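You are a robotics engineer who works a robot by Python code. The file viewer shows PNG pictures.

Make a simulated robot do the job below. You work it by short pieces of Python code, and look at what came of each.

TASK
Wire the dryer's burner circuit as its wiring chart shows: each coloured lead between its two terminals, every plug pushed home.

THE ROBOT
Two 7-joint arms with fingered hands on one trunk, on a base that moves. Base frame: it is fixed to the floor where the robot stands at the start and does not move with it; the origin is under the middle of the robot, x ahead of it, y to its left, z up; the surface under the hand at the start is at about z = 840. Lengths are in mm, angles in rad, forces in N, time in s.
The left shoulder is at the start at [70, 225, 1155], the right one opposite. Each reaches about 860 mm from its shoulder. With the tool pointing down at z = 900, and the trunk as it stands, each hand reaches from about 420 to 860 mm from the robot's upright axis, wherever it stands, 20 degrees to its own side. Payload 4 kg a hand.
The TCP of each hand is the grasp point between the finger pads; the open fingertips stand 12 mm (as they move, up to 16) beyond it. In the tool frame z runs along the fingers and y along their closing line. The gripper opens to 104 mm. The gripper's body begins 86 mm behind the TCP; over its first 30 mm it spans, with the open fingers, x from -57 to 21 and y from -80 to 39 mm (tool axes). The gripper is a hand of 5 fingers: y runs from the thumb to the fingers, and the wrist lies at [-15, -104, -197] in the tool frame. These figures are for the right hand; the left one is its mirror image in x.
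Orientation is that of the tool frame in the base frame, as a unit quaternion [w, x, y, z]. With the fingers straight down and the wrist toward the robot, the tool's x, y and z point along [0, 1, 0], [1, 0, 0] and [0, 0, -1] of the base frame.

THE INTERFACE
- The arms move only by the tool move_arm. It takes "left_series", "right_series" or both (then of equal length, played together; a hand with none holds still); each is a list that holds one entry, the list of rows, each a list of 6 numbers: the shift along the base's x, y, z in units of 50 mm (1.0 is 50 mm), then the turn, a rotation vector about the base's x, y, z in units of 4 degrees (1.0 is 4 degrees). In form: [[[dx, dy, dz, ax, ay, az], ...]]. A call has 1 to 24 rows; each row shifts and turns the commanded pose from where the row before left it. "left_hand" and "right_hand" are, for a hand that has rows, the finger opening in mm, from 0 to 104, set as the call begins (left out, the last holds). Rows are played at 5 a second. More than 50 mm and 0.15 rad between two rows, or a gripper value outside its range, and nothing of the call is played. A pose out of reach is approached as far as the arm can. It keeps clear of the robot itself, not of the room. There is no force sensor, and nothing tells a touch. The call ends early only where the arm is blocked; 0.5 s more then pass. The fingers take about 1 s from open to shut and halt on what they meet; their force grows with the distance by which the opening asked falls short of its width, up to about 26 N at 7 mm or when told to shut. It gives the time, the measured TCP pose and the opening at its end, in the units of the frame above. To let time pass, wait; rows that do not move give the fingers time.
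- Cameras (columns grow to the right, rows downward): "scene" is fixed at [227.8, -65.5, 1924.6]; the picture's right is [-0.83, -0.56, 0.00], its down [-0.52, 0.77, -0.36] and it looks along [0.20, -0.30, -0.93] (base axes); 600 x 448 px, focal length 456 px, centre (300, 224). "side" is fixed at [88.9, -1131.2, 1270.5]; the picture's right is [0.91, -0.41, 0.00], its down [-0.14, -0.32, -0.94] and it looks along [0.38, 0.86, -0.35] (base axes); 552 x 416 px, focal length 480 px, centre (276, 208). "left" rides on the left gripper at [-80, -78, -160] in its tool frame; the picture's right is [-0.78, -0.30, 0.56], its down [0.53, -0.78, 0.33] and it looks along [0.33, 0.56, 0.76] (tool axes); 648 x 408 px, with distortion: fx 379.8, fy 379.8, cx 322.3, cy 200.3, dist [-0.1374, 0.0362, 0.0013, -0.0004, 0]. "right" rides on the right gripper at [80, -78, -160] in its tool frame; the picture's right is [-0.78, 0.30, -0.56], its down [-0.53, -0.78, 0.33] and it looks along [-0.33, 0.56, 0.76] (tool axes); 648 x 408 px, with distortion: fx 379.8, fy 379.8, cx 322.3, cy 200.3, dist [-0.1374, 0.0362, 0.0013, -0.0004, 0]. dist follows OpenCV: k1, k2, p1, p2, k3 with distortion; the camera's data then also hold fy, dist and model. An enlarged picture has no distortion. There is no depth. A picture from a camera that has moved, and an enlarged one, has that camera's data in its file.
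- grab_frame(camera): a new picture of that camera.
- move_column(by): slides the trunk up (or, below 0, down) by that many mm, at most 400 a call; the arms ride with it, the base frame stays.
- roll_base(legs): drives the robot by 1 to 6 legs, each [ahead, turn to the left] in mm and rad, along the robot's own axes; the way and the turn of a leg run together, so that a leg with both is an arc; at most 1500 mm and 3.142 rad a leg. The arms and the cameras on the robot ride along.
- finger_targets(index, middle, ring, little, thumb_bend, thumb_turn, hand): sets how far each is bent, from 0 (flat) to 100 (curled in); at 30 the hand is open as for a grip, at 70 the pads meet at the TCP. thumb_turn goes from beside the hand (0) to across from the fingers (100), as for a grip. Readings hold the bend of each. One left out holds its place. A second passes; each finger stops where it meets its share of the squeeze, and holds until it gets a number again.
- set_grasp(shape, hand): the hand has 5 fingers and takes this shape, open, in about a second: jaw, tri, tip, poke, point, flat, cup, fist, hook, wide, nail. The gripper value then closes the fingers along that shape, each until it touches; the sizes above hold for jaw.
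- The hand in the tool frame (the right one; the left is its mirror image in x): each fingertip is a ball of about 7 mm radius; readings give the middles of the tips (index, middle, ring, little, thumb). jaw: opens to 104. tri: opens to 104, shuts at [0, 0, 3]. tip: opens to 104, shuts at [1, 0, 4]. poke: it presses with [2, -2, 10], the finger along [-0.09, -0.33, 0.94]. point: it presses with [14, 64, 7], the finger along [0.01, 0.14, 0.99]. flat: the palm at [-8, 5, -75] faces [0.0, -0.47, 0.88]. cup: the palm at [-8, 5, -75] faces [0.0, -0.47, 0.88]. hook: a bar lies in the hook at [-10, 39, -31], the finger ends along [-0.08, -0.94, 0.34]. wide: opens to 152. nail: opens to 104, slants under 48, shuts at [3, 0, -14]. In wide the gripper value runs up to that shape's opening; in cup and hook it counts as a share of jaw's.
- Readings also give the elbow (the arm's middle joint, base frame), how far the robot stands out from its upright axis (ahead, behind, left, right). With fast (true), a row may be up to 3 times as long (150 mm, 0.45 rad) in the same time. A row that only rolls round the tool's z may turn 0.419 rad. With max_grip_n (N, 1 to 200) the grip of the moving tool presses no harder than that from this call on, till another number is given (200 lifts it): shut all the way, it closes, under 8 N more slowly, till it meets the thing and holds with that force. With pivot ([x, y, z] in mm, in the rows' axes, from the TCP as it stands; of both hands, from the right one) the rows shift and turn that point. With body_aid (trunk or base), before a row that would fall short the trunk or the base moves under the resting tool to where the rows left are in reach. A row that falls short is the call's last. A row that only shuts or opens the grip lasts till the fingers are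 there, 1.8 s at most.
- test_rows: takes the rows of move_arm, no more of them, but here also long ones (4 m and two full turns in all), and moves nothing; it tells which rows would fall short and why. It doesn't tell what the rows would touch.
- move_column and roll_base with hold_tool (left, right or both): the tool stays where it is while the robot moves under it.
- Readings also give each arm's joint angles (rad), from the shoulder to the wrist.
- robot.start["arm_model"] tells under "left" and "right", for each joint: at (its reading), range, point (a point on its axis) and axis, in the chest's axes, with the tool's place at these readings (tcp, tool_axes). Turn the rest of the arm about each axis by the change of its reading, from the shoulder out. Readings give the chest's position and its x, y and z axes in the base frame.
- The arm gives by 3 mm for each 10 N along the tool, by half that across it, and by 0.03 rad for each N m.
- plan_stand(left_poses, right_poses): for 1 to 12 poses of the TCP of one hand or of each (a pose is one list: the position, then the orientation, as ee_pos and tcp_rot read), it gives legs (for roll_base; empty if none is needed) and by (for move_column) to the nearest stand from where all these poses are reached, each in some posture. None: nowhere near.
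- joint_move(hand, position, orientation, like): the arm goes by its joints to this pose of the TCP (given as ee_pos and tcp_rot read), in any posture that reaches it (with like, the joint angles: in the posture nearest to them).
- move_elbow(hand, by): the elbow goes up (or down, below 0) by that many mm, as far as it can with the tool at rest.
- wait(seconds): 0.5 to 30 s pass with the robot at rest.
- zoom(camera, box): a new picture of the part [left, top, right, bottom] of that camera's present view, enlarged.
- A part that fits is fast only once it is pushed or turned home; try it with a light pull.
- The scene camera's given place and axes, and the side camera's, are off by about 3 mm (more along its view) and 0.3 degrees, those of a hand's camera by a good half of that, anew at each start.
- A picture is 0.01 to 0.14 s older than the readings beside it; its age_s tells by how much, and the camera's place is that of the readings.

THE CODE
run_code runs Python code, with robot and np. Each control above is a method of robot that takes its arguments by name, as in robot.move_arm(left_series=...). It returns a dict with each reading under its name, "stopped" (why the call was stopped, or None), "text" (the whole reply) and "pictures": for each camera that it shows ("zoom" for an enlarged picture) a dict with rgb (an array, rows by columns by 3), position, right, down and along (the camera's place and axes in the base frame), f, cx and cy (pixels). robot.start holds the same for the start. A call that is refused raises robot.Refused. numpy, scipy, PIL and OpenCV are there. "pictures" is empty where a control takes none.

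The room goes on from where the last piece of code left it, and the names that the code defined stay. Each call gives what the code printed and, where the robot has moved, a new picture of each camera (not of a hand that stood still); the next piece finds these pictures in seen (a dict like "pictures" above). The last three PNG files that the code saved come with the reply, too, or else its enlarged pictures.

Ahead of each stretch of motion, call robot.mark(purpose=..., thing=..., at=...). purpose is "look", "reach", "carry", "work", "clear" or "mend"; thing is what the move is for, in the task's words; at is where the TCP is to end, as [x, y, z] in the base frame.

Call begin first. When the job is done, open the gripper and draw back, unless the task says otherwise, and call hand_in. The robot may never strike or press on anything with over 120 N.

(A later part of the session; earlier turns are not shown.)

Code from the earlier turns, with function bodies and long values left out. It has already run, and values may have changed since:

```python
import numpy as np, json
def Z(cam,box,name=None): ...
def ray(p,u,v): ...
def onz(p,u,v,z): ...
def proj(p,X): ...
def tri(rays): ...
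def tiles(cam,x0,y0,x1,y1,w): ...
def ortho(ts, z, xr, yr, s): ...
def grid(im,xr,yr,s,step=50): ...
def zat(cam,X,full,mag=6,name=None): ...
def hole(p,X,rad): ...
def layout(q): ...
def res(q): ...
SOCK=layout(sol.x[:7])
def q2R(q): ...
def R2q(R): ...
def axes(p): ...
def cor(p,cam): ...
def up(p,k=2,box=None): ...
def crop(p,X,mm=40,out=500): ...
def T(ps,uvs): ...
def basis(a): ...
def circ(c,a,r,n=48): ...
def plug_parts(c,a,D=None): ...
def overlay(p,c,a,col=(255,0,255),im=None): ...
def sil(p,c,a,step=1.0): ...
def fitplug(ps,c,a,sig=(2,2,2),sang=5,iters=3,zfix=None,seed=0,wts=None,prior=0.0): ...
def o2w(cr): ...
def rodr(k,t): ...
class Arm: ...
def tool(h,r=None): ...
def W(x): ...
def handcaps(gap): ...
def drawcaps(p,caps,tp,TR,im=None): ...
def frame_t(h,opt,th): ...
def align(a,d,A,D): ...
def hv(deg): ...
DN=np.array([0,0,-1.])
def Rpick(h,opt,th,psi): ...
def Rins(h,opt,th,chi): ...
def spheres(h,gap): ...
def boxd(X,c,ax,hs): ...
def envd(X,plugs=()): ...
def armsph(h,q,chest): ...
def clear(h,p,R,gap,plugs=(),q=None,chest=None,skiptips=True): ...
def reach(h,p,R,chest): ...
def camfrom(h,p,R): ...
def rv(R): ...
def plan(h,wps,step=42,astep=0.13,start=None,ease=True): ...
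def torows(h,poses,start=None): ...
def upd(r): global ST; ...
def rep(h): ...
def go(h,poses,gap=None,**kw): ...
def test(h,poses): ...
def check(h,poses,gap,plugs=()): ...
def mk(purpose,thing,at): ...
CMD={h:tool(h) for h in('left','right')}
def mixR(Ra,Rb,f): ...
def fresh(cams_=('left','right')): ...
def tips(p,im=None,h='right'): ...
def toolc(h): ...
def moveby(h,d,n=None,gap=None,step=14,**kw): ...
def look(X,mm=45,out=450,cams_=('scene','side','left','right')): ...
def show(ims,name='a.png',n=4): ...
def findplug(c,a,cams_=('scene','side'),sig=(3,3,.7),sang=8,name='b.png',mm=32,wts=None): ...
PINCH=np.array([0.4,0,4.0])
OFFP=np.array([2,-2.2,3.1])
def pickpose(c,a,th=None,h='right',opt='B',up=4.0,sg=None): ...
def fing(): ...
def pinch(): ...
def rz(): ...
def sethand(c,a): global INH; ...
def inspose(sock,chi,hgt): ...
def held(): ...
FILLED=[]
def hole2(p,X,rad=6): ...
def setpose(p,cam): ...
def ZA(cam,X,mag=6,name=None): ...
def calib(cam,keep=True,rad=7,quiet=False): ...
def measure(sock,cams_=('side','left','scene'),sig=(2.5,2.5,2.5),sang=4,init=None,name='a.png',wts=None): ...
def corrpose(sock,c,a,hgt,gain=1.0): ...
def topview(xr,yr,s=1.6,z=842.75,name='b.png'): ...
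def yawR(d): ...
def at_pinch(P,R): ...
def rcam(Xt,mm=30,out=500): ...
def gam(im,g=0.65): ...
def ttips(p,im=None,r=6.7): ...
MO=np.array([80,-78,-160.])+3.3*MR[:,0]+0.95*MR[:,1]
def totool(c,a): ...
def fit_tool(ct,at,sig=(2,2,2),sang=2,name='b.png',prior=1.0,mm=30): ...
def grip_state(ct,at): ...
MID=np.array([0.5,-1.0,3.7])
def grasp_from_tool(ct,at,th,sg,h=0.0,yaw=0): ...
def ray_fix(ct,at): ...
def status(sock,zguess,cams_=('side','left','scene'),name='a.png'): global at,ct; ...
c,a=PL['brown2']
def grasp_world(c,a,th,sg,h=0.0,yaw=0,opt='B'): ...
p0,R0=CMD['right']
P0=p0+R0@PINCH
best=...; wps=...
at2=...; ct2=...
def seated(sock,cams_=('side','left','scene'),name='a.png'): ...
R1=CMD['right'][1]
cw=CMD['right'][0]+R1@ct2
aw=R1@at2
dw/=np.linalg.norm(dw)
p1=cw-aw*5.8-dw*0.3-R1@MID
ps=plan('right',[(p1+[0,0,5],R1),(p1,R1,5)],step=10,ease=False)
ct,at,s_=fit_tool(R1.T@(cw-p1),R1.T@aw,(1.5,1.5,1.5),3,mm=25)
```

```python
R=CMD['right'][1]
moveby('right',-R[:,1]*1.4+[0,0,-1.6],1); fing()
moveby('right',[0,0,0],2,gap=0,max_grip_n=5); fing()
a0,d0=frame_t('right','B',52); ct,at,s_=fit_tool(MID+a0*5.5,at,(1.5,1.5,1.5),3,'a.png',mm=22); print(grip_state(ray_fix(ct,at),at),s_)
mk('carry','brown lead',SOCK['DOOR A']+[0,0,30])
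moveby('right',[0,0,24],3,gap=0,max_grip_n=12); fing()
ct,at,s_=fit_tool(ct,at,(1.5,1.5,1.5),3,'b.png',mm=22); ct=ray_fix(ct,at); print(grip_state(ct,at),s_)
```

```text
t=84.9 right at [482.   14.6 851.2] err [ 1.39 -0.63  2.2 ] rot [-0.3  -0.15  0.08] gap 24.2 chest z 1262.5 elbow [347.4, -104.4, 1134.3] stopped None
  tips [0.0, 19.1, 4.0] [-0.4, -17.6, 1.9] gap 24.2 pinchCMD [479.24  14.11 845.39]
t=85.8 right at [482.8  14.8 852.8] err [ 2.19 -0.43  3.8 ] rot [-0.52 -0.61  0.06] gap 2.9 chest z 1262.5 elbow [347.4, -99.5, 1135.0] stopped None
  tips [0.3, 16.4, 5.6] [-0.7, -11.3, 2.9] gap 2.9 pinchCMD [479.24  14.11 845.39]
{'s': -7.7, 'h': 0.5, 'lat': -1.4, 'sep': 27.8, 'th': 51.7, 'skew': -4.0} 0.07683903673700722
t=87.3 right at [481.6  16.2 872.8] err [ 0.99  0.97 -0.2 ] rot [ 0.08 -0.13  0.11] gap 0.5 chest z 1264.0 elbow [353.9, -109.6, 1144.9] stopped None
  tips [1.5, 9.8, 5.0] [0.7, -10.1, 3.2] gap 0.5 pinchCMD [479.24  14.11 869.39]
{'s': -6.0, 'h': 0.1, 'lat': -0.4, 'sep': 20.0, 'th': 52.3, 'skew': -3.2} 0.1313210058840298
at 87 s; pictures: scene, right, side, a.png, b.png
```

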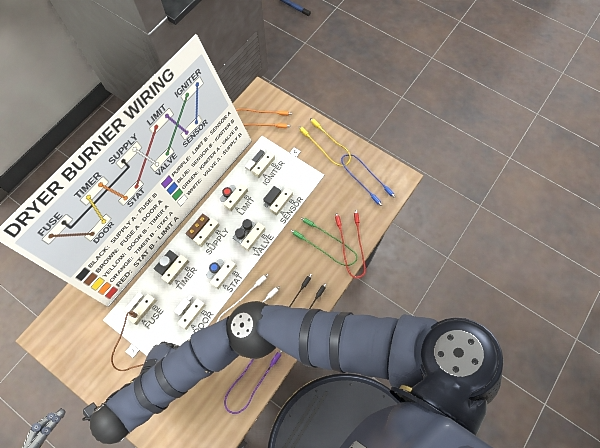

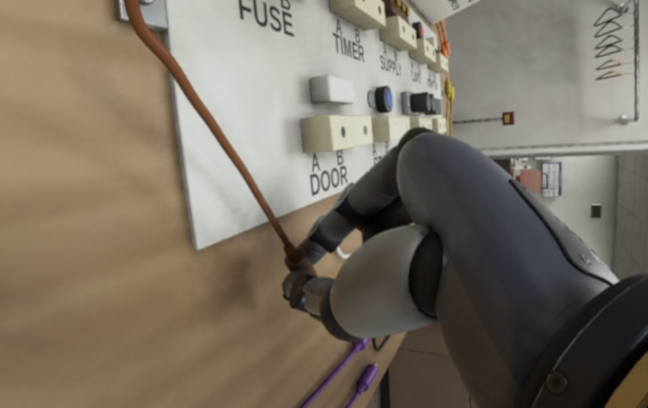

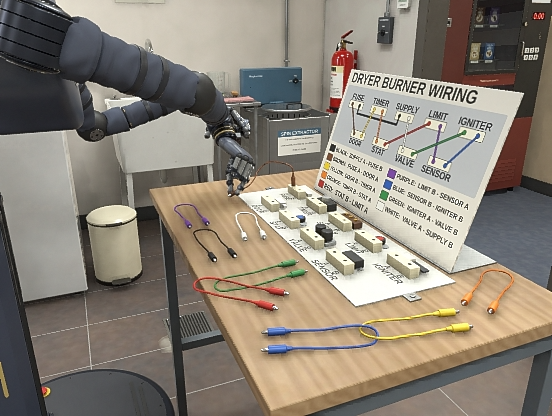

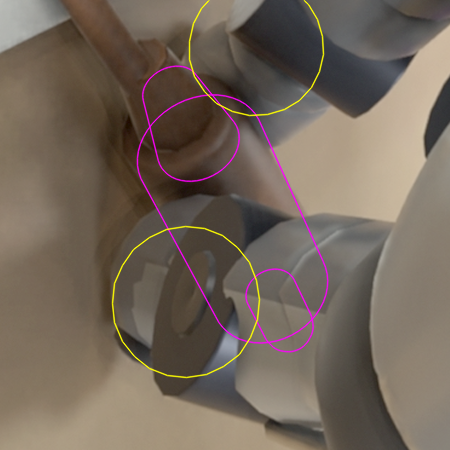

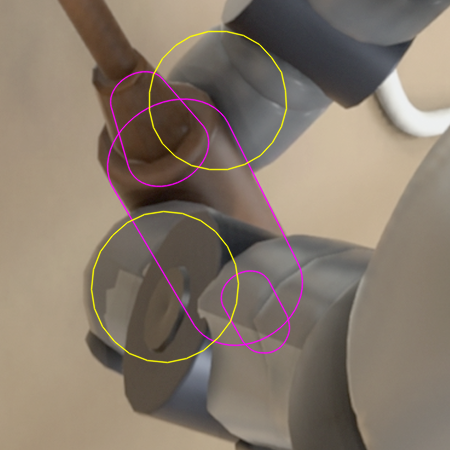

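```python
def rworld(p):
    """tool-frame picture placed in the room by the commanded pose"""
    t,R=CMD['right']; q=dict(p); q['position']=t-OFFP+R@p['position']
    for k in('right','down','along'): q[k]=R@p[k]
    return q
INH=(ct,at); c,a=held()
vs=look(c,30,450,('side','left'))
pr=rcam(ct,22,450)
best=None
for sd in range(4):
    r_=fitplug([pr],ct,at,(2,2,2),8,seed=sd,prior=0.3)
    if best is None or r_[2]>best[2]: best=r_
ct3,at3,s_=best; print(grip_state(ct3,at3),grip_state(ray_fix(ct3,at3),at3),s_)
c3,a3,s_=fitplug(vs[:1],c,a,(2,1,2),8,prior=0.5); print(c3-c,a3,a,s_)
show([overlay(vs[0],c3,a3,im=gam(vs[0]['rgb'])),gam(vs[1]['rgb']),ttips(pr,overlay(pr,ct3,at3,im=gam(pr['rgb'],.5)))])
```

```text
{'s': -6.9, 'h': 2.3, 'lat': 2.2, 'sep': 20.0, 'th': 55.2, 'skew': -3.2} {'s': -4.5, 'h': 1.0, 'lat': 0.8, 'sep': 20.0, 'th': 55.2, 'skew': -3.2} 0.2462520969133265
[ 2.62 -0.63 -3.7 ] [-0.83 -0.56 -0.03] [-0.81 -0.58 -0.1 ] 0.3029555317471863
at 87 s; pictures: a.png
```

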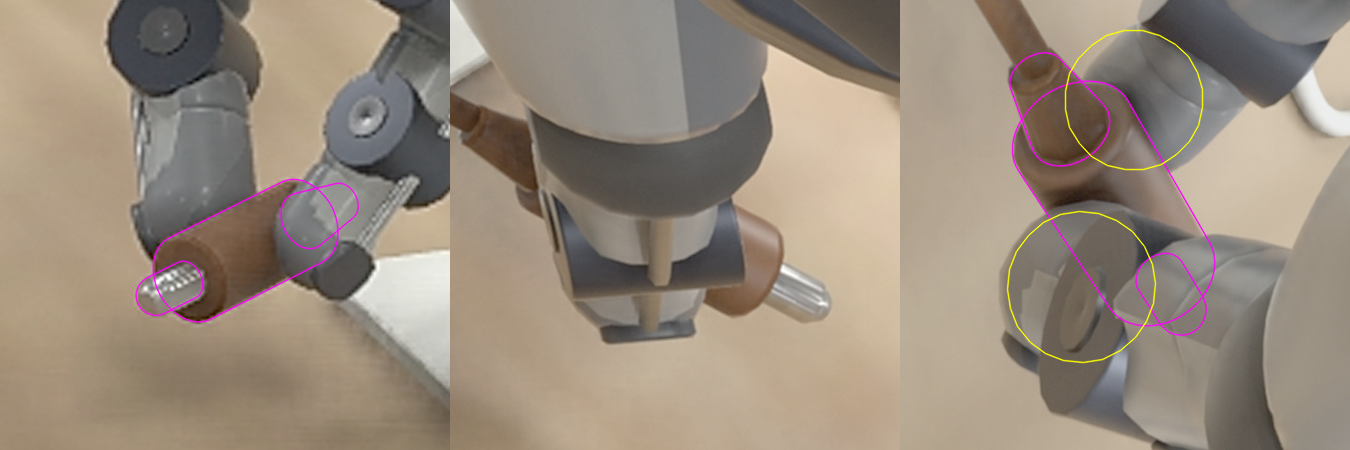

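```python
ct=ray_fix(ct3,at3); at=at3; INH=(ct,at); TH=55
p2,R2=inspose('DOOR A',38,6); p0,R0=CMD['right']
pe,Re=inspose('DOOR A',38,-9.3); print(clear('right',pe,Re,24,FILLED))
ps=plan('right',[at_pinch((pinch()+SOCK['DOOR A']+[0,0,35])/2+[0,0,28],mixR(R0,R2,0.45)),(p2+[-3,3,10],mixR(R0,R2,0.95)),(p2,R2,8)],step=30,astep=0.13)
print(check('right',ps,14,FILLED)); t=test('right',ps); print(t[:100])
if t.startswith('every'):
    mk('carry','brown lead',p2); go('right',ps); fing()
    calib('left'); c,a=measure('DOOR A')
    ct,at,s_=fit_tool(ct3,at3,(1,1,1),3,'b.png',mm=22); print(grip_state(ray_fix(ct,at),at),s_)
```

```text
{'table': (27.8, 14), 'chart': (163.3, 1), 'blocks': (11.6, 11), 'plugs': (102.9, 0)}
(15, 0.03, {'table': (33.6, 1, 0), 'chart': (169.3, 1, 14), 'blocks': (24.1, 14, 14), 'plugs': (100.1, 2, 0)})
every row is in reach
right fingertips at the last pose, as now bent (base frame): [[551.0, -64.0, 8
t=90.6 right at [540.2 -59.1 900.2] err [-1.68 -1.07 -0.28] rot [-0.12 -0.13 -0.03] gap 0.0 chest z 1266.0 elbow [300.4, -373.3, 1078.9] stopped None
  tips [0.8, 10.8, 5.5] [-0.6, -8.7, 2.7] gap 0.0 pinchCMD [544.71 -55.95 898.53]
calib left 12 holes [ 0.19  0.14 -0.18 -0.05  0.02  0.01] res 0.07
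tip-socket [-0.07 -2.69  4.43] lean deg (tip toward x,y) [-3.84 -1.42] score 0.27
{'s': -4.3, 'h': 2.4, 'lat': 0.6, 'sep': 19.7, 'th': 57.8, 'skew': -3.0} 0.23826154563108087
at 91 s; pictures: scene, right, side, a.png, b.png
```

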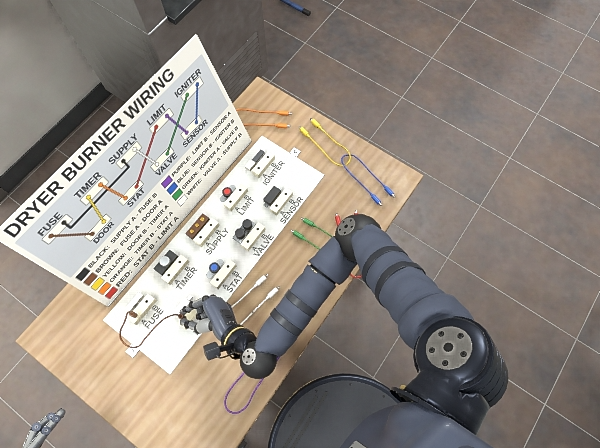

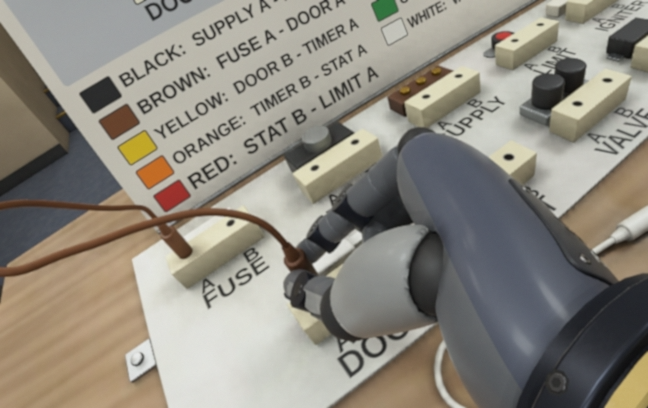

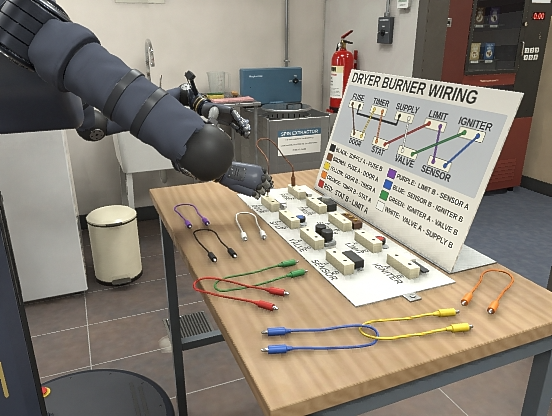

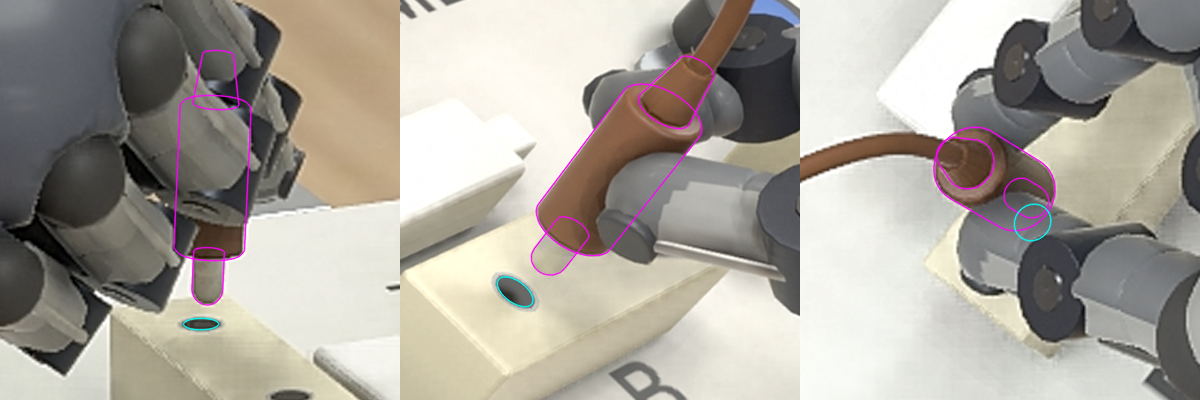

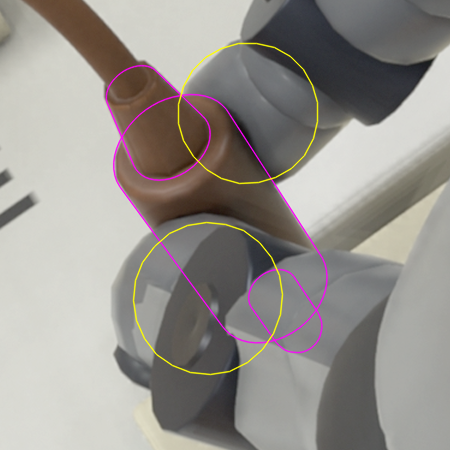

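```python
def rtrack(name='b.png'):
    global ct,at
    c0,a0=ct,at; ct,at,s_=fit_tool(ct,at,(.9,.9,.9),2.5,name,mm=22)
    w=c0-MO; w/=np.linalg.norm(w); d=ct-c0; d=d-w*(d@w)
    print('  in-hand shift',d,'turn',round(float(np.degrees(np.linalg.norm(at-a0))),1),'th',round(float(np.degrees(np.arctan2(-at[0],at[2]))),1),'score',round(s_,2)); return np.linalg.norm(d)
def depth(sock,zg,cams_=('side','left','scene'),name='a.png'):
    c,a=measure(sock,cams_,sig=(.7,.7,2.2),sang=2,init=(SOCK[sock]+[0,0,22.3+zg],DN),name=name)
    return (c+a*22.3-SOCK[sock])[2],c,a
p,R=corrpose('DOOR A',c,a,1.5); p3,R3=corrpose('DOOR A',c,a,-2.3)
print(clear('right',p3-[0,0,7],R3,24,FILLED))
mk('work','brown lead',p3+[0,0,-8])
go('right',[(p,R),(p3,R3)]); fing(); z,c,a=depth('DOOR A',-1.5); rtrack()
Z0=CMD['right'][0][2]+2.3   # commanded height with the tip at the face
if np.linalg.norm((c+a*22.3-SOCK['DOOR A'])[:2])<1.0:
    for i in range(3):
        moveby('right',[0,0,-3],1); fing(); z,c,a=depth('DOOR A',z-1.2); sl=rtrack()
        if sl>0.8 or np.degrees(np.linalg.norm(a[:2]))>5 or z<-8.5: break
```

```text
{'table': (25.4, 13), 'chart': (166.2, 0), 'blocks': (11.0, 11), 'plugs': (103.2, 0)}
t=91.5 right at [539.2 -55.2 892.9] err [-0.77  0.86 -0.49] rot [ 0.08  0.14 -0.09] gap 0.0 chest z 1265.7 elbow [278.4, -370.7, 1053.9] stopped None
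  tips [0.8, 10.8, 5.5] [1.6, -7.6, 2.6] gap 0.0 pinchCMD [542.93 -53.94 891.68]
tip-socket [ 0.2   0.43 -2.05] lean deg (tip toward x,y) [0.13 1.28] score 0.22
  in-hand shift [0.62 0.2  0.19] turn 0.5 th 58.1 score 0.24
t=92.5 right at [538.1 -57.  891.4] err [-1.87 -0.94  1.01] rot [ 0.08  0.14 -0.09] gap 0.0 chest z 1265.7 elbow [271.0, -373.5, 1047.1] stopped None
  tips [0.6, 10.3, 5.0] [0.7, -8.6, 3.1] gap 0.0 pinchCMD [542.93 -53.94 888.68]
tip-socket [ 0.38  0.17 -2.98] lean deg (tip toward x,y) [-1.91  0.82] score 0.19
  in-hand shift [0.82 0.48 0.16] turn 1.2 th 59.3 score 0.21
at 93 s; pictures: scene, right, side, a.png, b.png
```

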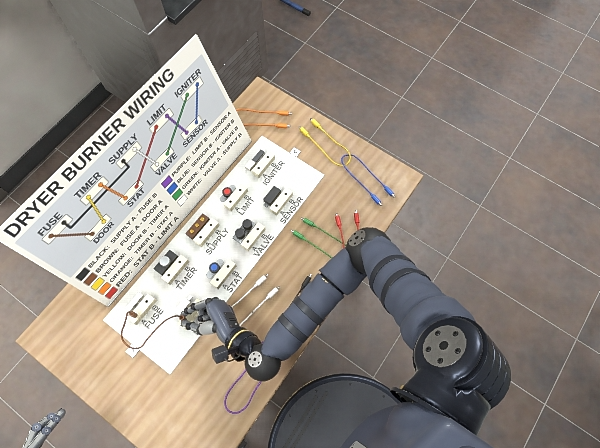

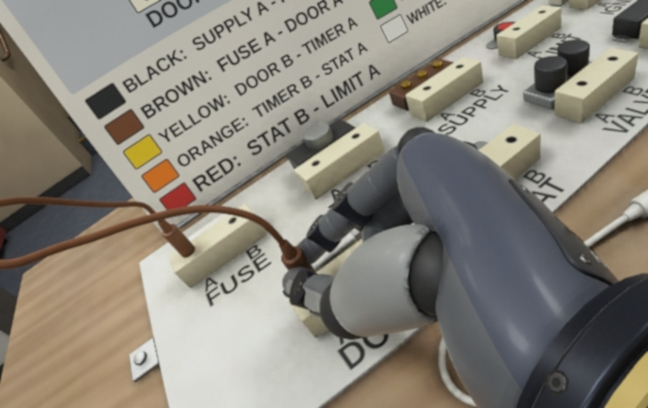

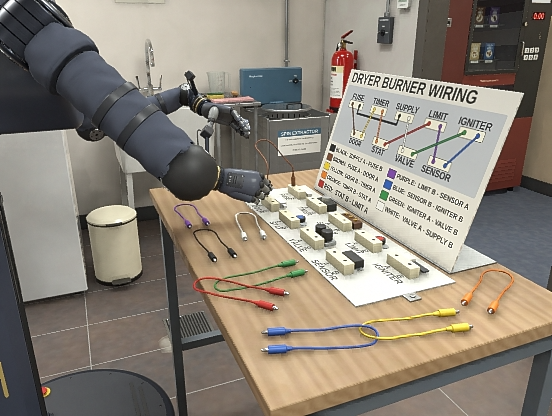

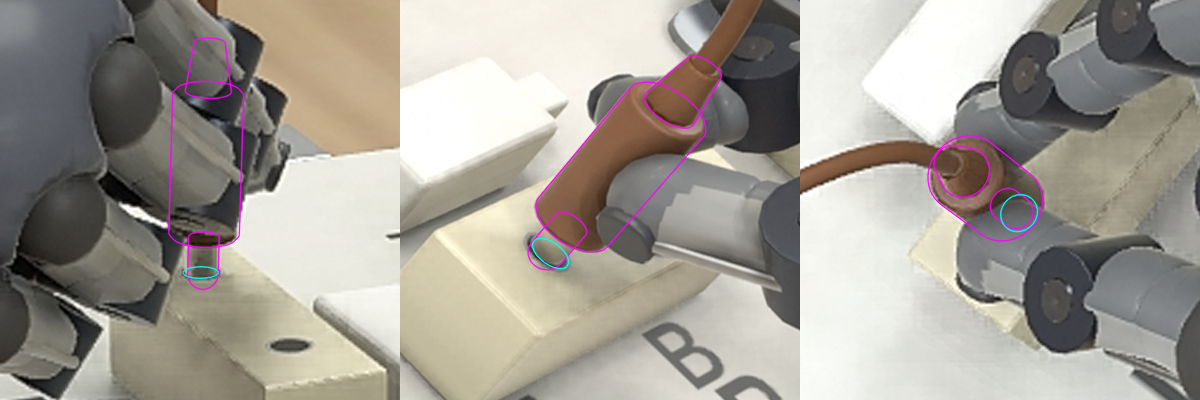

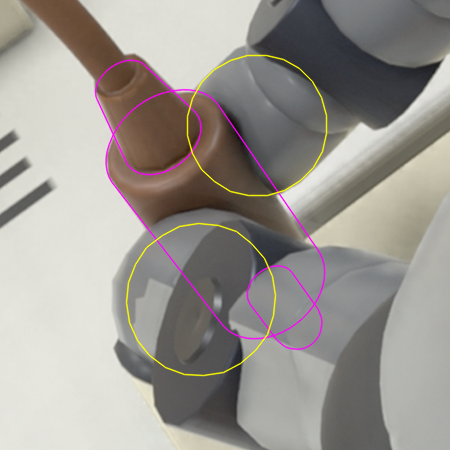

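```python
moveby('right',-hv(38)*0.8+[0,0,-11.5],3); fing(); z,c,a=depth('DOOR A',-8); sl=rtrack()
```

```text
t=93.7 right at [536.7 -61.  880.6] err [-2.64 -4.44  1.71] rot [-0.07 -0.02 -0.22] gap 0.0 chest z 1265.3 elbow [253.9, -373.7, 1033.1] stopped None
  tips [2.1, 5.2, 4.1] [1.0, -5.1, 2.4] gap 0.0 pinchCMD [542.3  -54.44 877.18]
tip-socket [ 4.62  0.93 -8.21] lean deg (tip toward x,y) [-0.96 -5.87] score 0.16
  in-hand shift [-0.08  0.9  -0.45] turn 1.3 th 59.8 score 0.06
at 94 s; pictures: scene, right, side, a.png, b.png
```

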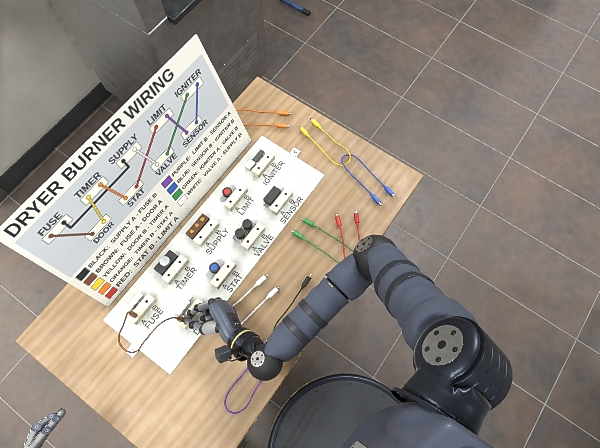

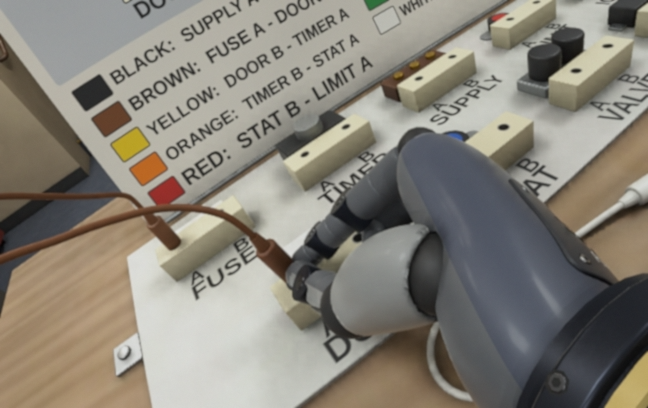

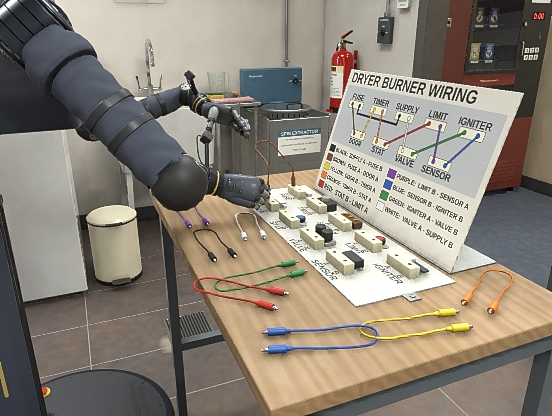

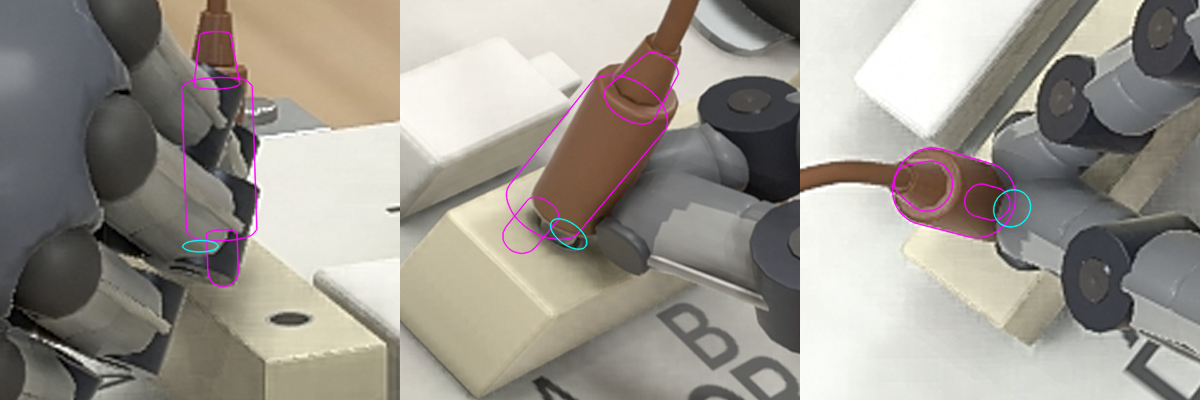

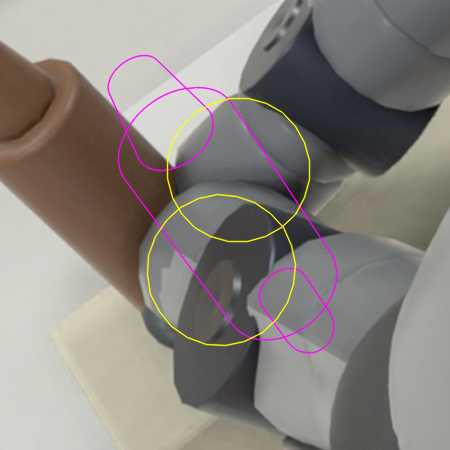

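```python
mk('mend','brown lead',CMD['right'][0]+[0,0,9])
moveby('right',[0,0,0],1,gap=21); fing()
moveby('right',[0,0,8],2); fing()
c,a=measure('DOOR A',sig=(1,1,2),sang=7,init=(SOCK['DOOR A']+[1.5,1.5,18],DN+[-.08,-.08,0]))
ct,at=totool(c,a); ct,at,s_=fit_tool(ct,at,(2,2,2),2,mm=25); print(grip_state(ct,at),s_)
```

```text
t=95.0 right at [538.5 -58.8 877.5] err [-0.84 -2.24 -1.39] rot [ 0.13 -0.01 -0.07] gap 22.3 chest z 1264.2 elbow [257.4, -369.2, 1032.8] stopped None
  tips [0.0, 18.0, 3.6] [-0.2, -19.3, 4.1] gap 22.3 pinchCMD [542.3  -54.44 877.18]
t=95.8 right at [537.6 -56.8 886.4] err [-1.74 -0.24 -0.49] rot [-0.01  0.11 -0.15] gap 22.3 chest z 1264.9 elbow [243.1, -368.8, 1025.2] stopped None
  tips [0.0, 18.0, 3.6] [0.0, -18.1, 2.7] gap 22.3 pinchCMD [542.3  -54.44 885.18]
tip-socket [-0.06 -0.03 -4.51] lean deg (tip toward x,y) [-4.46 -5.45] score 0.23
{'s': 0.1, 'h': 8.6, 'lat': 2.7, 'sep': 36.1, 'th': 65.5, 'skew': -2.5} 0.4214404899605262
at 96 s; pictures: scene, right, side, a.png, b.png
```

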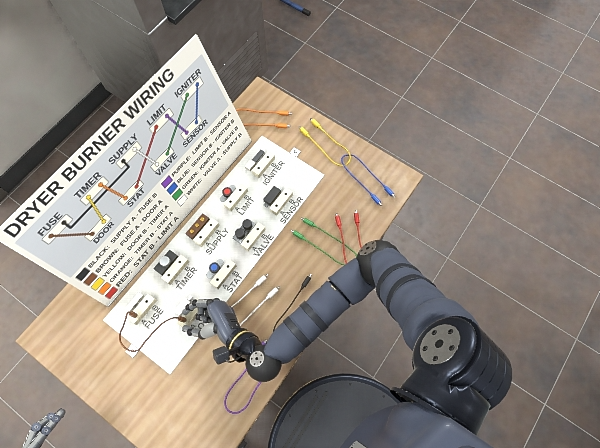

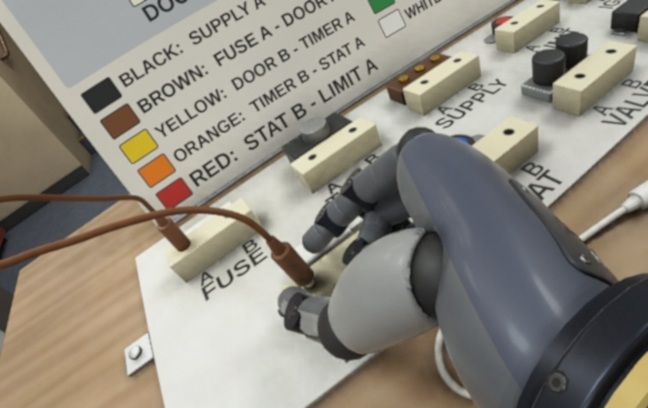

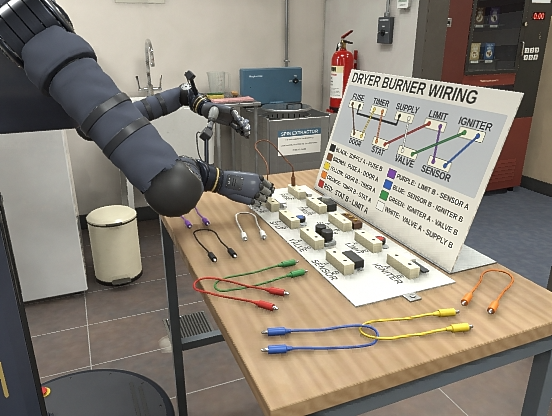

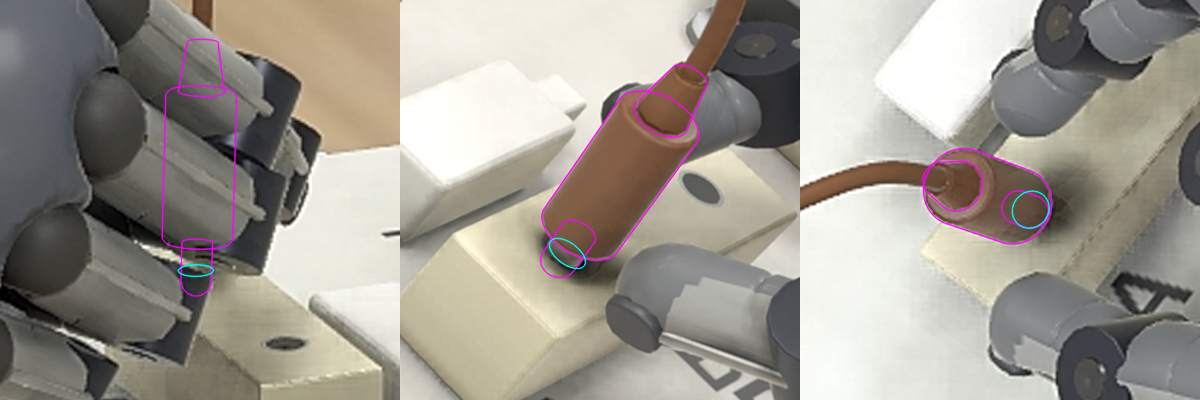

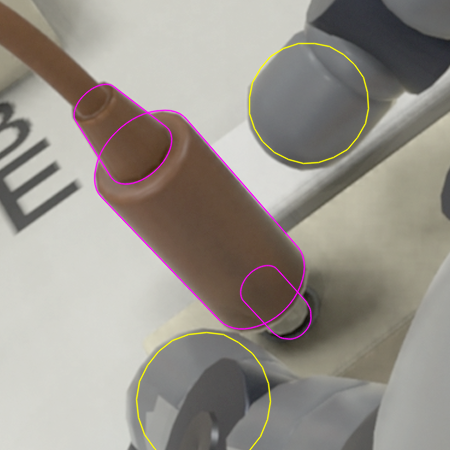

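```python
p,R=CMD['right']; cw=p+R@ct; aw=R@at; dw=R@frame_t('right','B',60)[1]
p1=cw-aw*18.0+dw*0.3-R@MID
go('right',plan('right',[(p1,R)],step=8,ease=False)); fing()
ct,at,s_=fit_tool(R.T@(cw-p1),at,(1.5,1.5,1.5),2,'a.png',mm=28); g=grip_state(ct,at); print(g,s_)
```

```text
t=96.7 right at [546.8 -52.4 903. ] err [-2.44  0.25 -0.87] rot [ 0.09  0.09 -0.06] gap 22.3 chest z 1264.7 elbow [241.0, -363.3, 1018.2] stopped None
  tips [0.0, 18.0, 3.6] [0.0, -18.1, 2.7] gap 22.3 pinchCMD [552.2  -50.53 902.17]
{'s': -17.4, 'h': 1.3, 'lat': -1.5, 'sep': 36.1, 'th': 65.8, 'skew': -2.9} 0.240352951816562
at 97 s; pictures: scene, right, side, a.png
```

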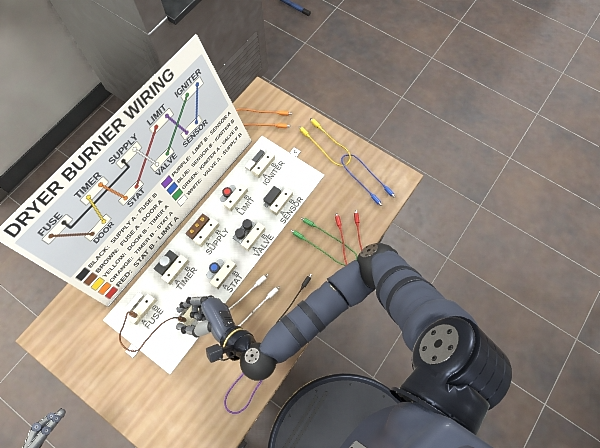

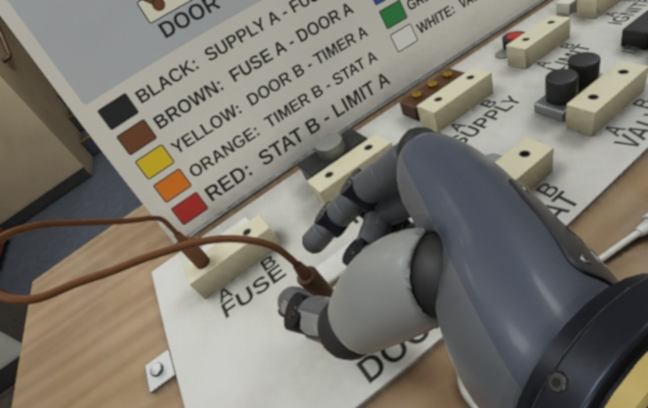

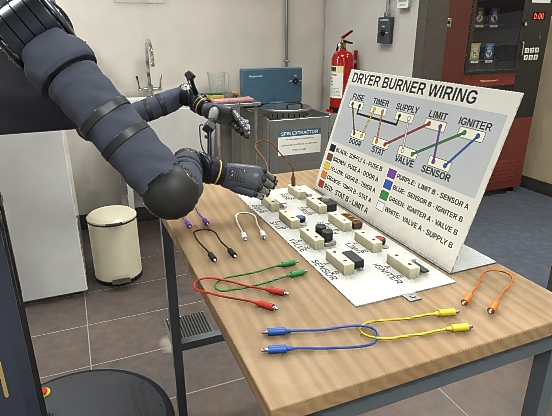

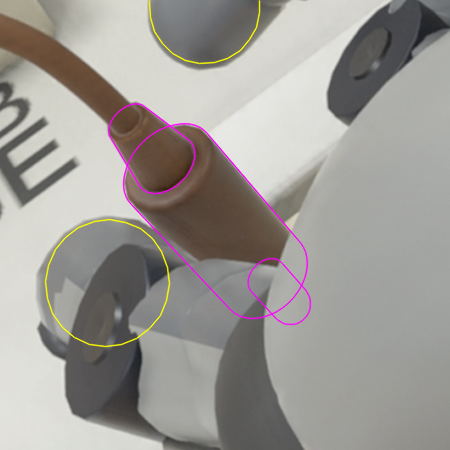

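```python
moveby('right',dw*1.2-R[:,1]*0.8,1)
moveby('right',[0,0,0],2,gap=0,max_grip_n=6); fing()
c,a=measure('DOOR A',sig=(1,1,1.5),sang=4,init=(c,a))
ct,at,s_=fit_tool(ct-R.T@(dw*1.2-R[:,1]*0.8),at,(1,1,1),2,'b.png',mm=25); print(grip_state(ct,at),s_)
```

```text
t=97.2 right at [548.3 -52.1 903.5] err [-1.4  -0.81 -0.29] rot [-0.02 -0.06 -0.03] gap 22.3 chest z 1264.7 elbow [241.2, -363.1, 1018.8] stopped None
t=98.9 right at [548.2 -52.1 903.7] err [-1.5  -0.81 -0.09] rot [-0.02 -0.06 -0.03] gap 0.0 chest z 1264.7 elbow [241.3, -364.6, 1016.4] stopped None
  tips [1.7, 3.6, 4.6] [0.7, -7.7, 1.3] gap 0.0 pinchCMD [552.66 -49.17 902.09]
tip-socket [ 0.08  0.06 -1.65] lean deg (tip toward x,y) [ 4.45 -5.95] score 0.16
{'s': -18.2, 'h': 0.3, 'lat': 1.6, 'sep': 11.8, 'th': 65.7, 'skew': -2.5} 0.06178933103110547
at 99 s; pictures: scene, right, side, a.png, b.png
```

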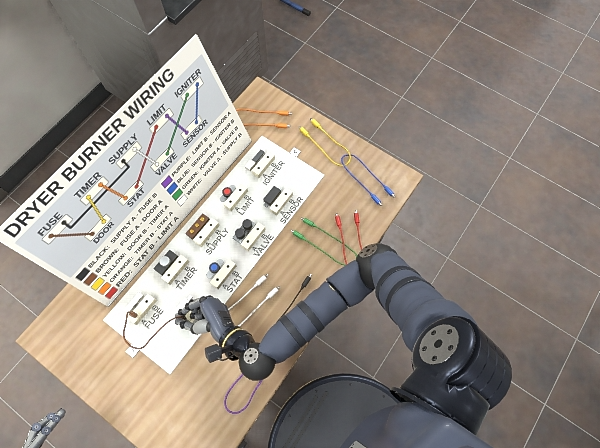

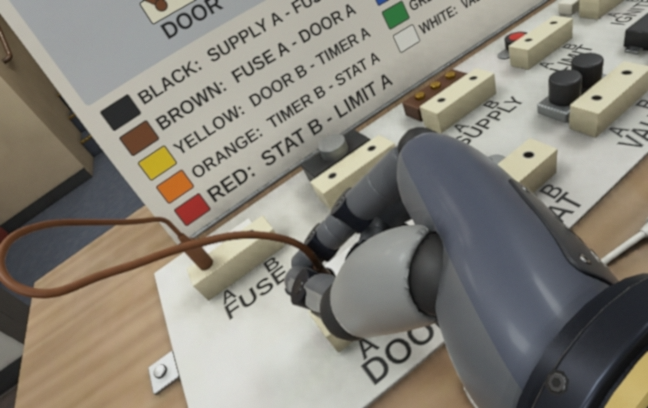

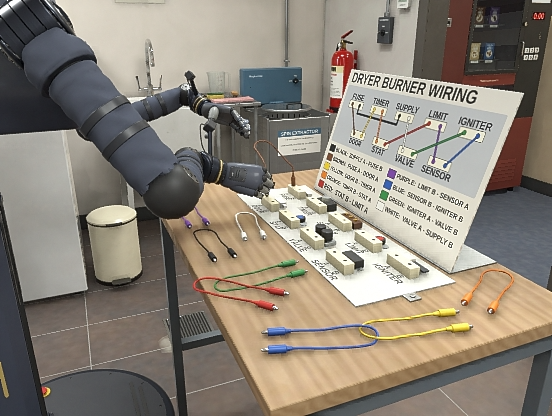

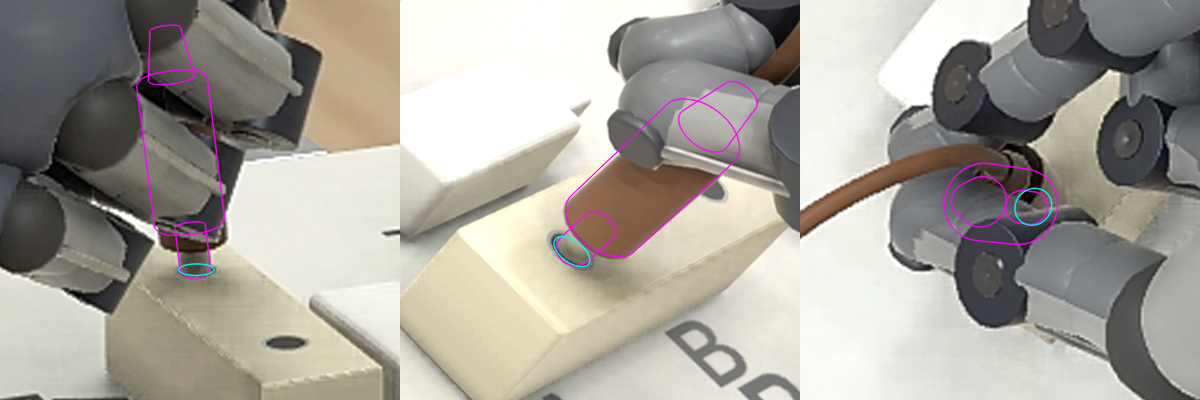

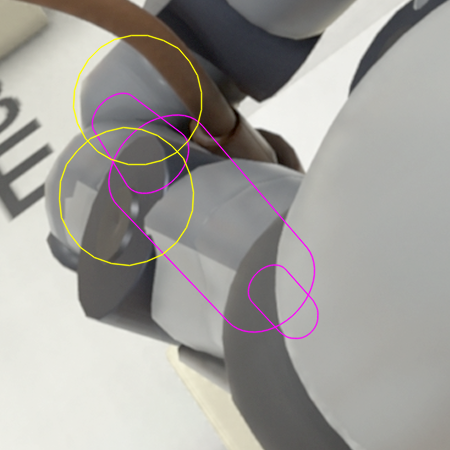

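```python
S=SOCK['DOOR A']
vs=look(S+[0,0,18],30,450)
best=None
for lx in(0.1,0.25):
  for ly in(0.1,0.25):
    a0=np.array([lx,ly,-1.]);a0/=np.linalg.norm(a0)
    r_=fitplug(vs[:3],S+[0,0,-3.5]-a0*22.3,a0,(1,1,1.5),4)
    if best is None or r_[2]>best[2]: best=r_
c,a,s_=best; print(c+a*22.3-S,np.degrees(a[:2]),s_)
show([overlay(p,c,a,im=gam(p['rgb'])) for p in vs[:3]]+[gam(vs[3]['rgb'])],'a.png')
```

```text
[ 0.17  0.32 -3.61] [3.83 3.22] 0.17611525779546694
at 99 s; pictures: a.png
```

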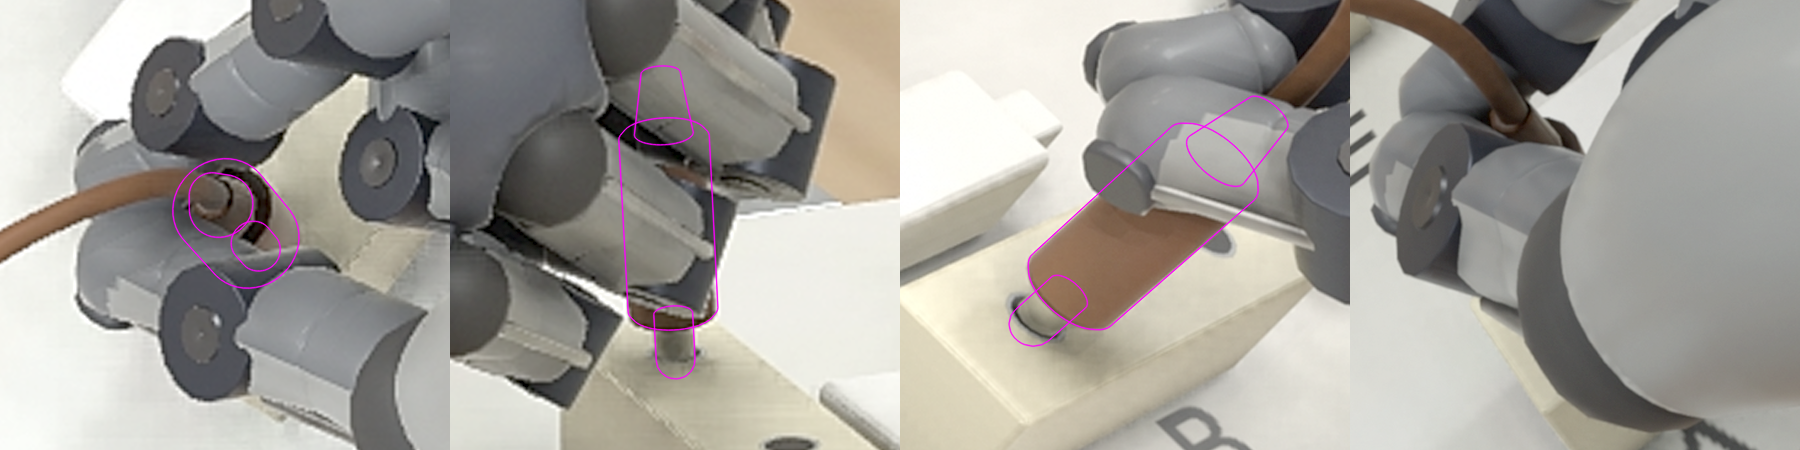

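```python
mk('work','brown lead',CMD['right'][0]+[0,0,-14])
moveby('right',hv(38)*2.5+[0,0,-1],1)
moveby('right',[0,0,-7],2); fing(); z,c,a=depth('DOOR A',-4.5)
```

```text
t=99.6 right at [550.8 -50.9 902.9] err [-0.87 -1.15  0.11] rot [-0.01  0.11 -0.15] gap 0.1 chest z 1264.7 elbow [240.3, -362.5, 1018.5] stopped None
t=100.5 right at [551.1 -50.6 895. ] err [-0.57 -0.85 -0.79] rot [ 0.07 -0.02  0.02] gap 0.0 chest z 1264.5 elbow [236.0, -360.8, 1013.9] stopped None
  tips [1.3, 3.1, 4.3] [1.1, -7.9, 3.0] gap 0.0 pinchCMD [554.63 -47.63 894.09]
tip-socket [-1.51  0.27 -1.23] lean deg (tip toward x,y) [-2.81 -0.07] score 0.11
at 101 s; pictures: scene, right, side, a.png
```

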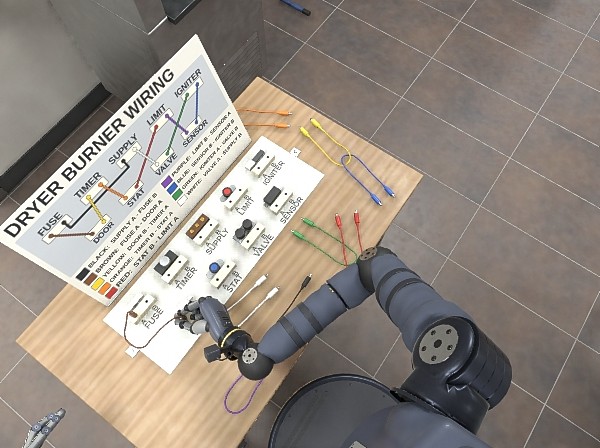

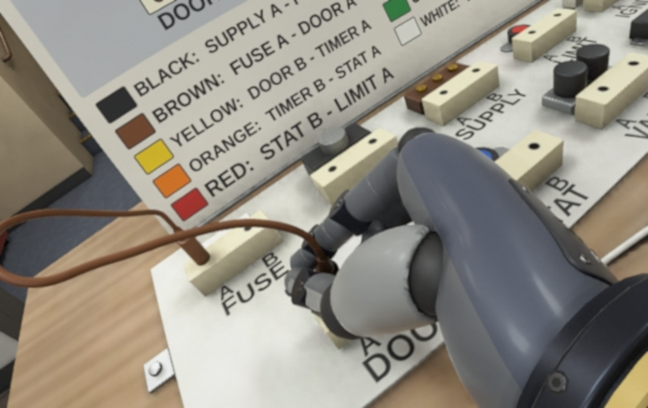

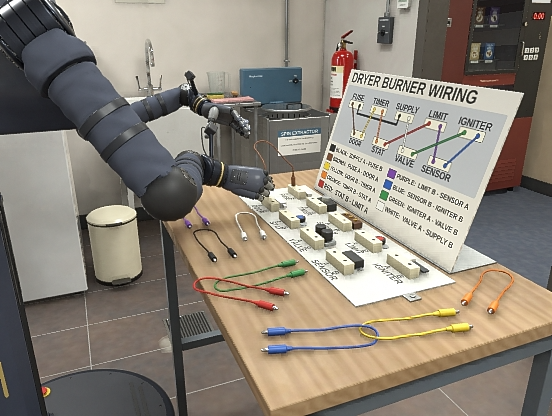

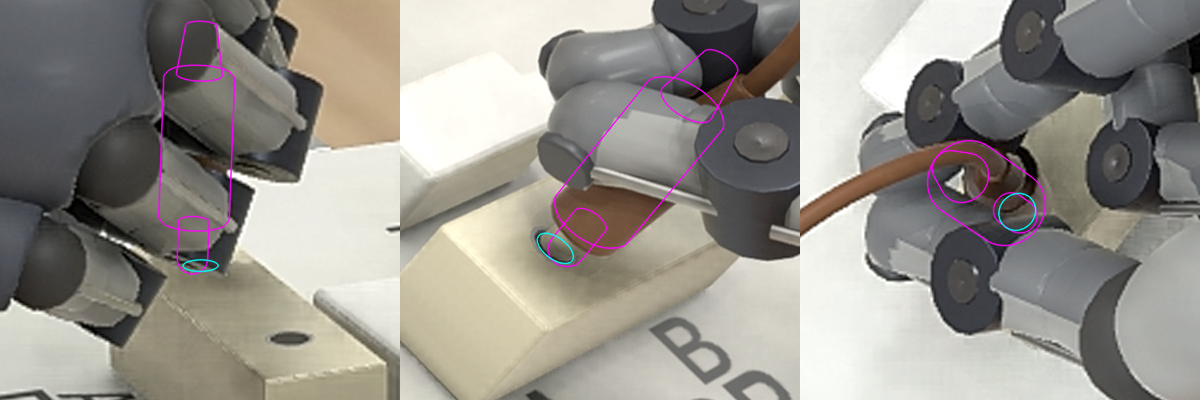

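```python
def fit_in_socket(sock,cams_=('scene','left','side'),zg=-4,name='a.png'):
    S=SOCK[sock]; vs=look(S+[0,0,18],30,400,cams_); best=None
    for lx,ly in[(0,0),(.13,.13),(-.13,.13),(.13,-.13),(-.13,-.13)]:
        a0=np.array([lx,ly,-1.]);a0/=np.linalg.norm(a0)
        r_=fitplug(vs,S+[0,0,-1]+a0*(-zg-1)-a0*22.3,a0,(.7,.7,1.5),3.5,iters=2)
        k=r_[2]-0.02*np.linalg.norm((r_[0]+r_[1]*20.3-S)[:2])
        if best is None or k>best[0]: best=(k,)+r_
    _,c,a,s_=best; print('tip-socket',c+a*22.3-S,'lean',np.degrees(a[:2]),round(s_,2))
    show([overlay(p,c,a,im=gam(p['rgb'],.8)) for p in vs],name); return c,a
c,a=fit_in_socket('DOOR A',name='b.png')
mk('mend','brown lead',CMD['right'][0]+[-9,-7,-3])
moveby('right',[0,0,0],1,gap=19); fing()
c,a=fit_in_socket('DOOR A')
```

```text
tip-socket [ 0.24  0.68 -1.7 ] lean [ 6.55 -2.5 ] 0.12
t=102.0 right at [551.  -51.  894.6] err [-0.67 -1.25 -1.19] rot [ 0.07 -0.02  0.02] gap 17.5 chest z 1264.5 elbow [236.6, -360.2, 1011.6] stopped None
  tips [-0.3, 16.5, 3.7] [0.8, -18.1, 2.9] gap 17.5 pinchCMD [554.63 -47.63 894.09]
tip-socket [ 0.67 -0.21 -6.75] lean [4.04 1.18] 0.11
at 102 s; pictures: scene, right, side, b.png, a.png
```

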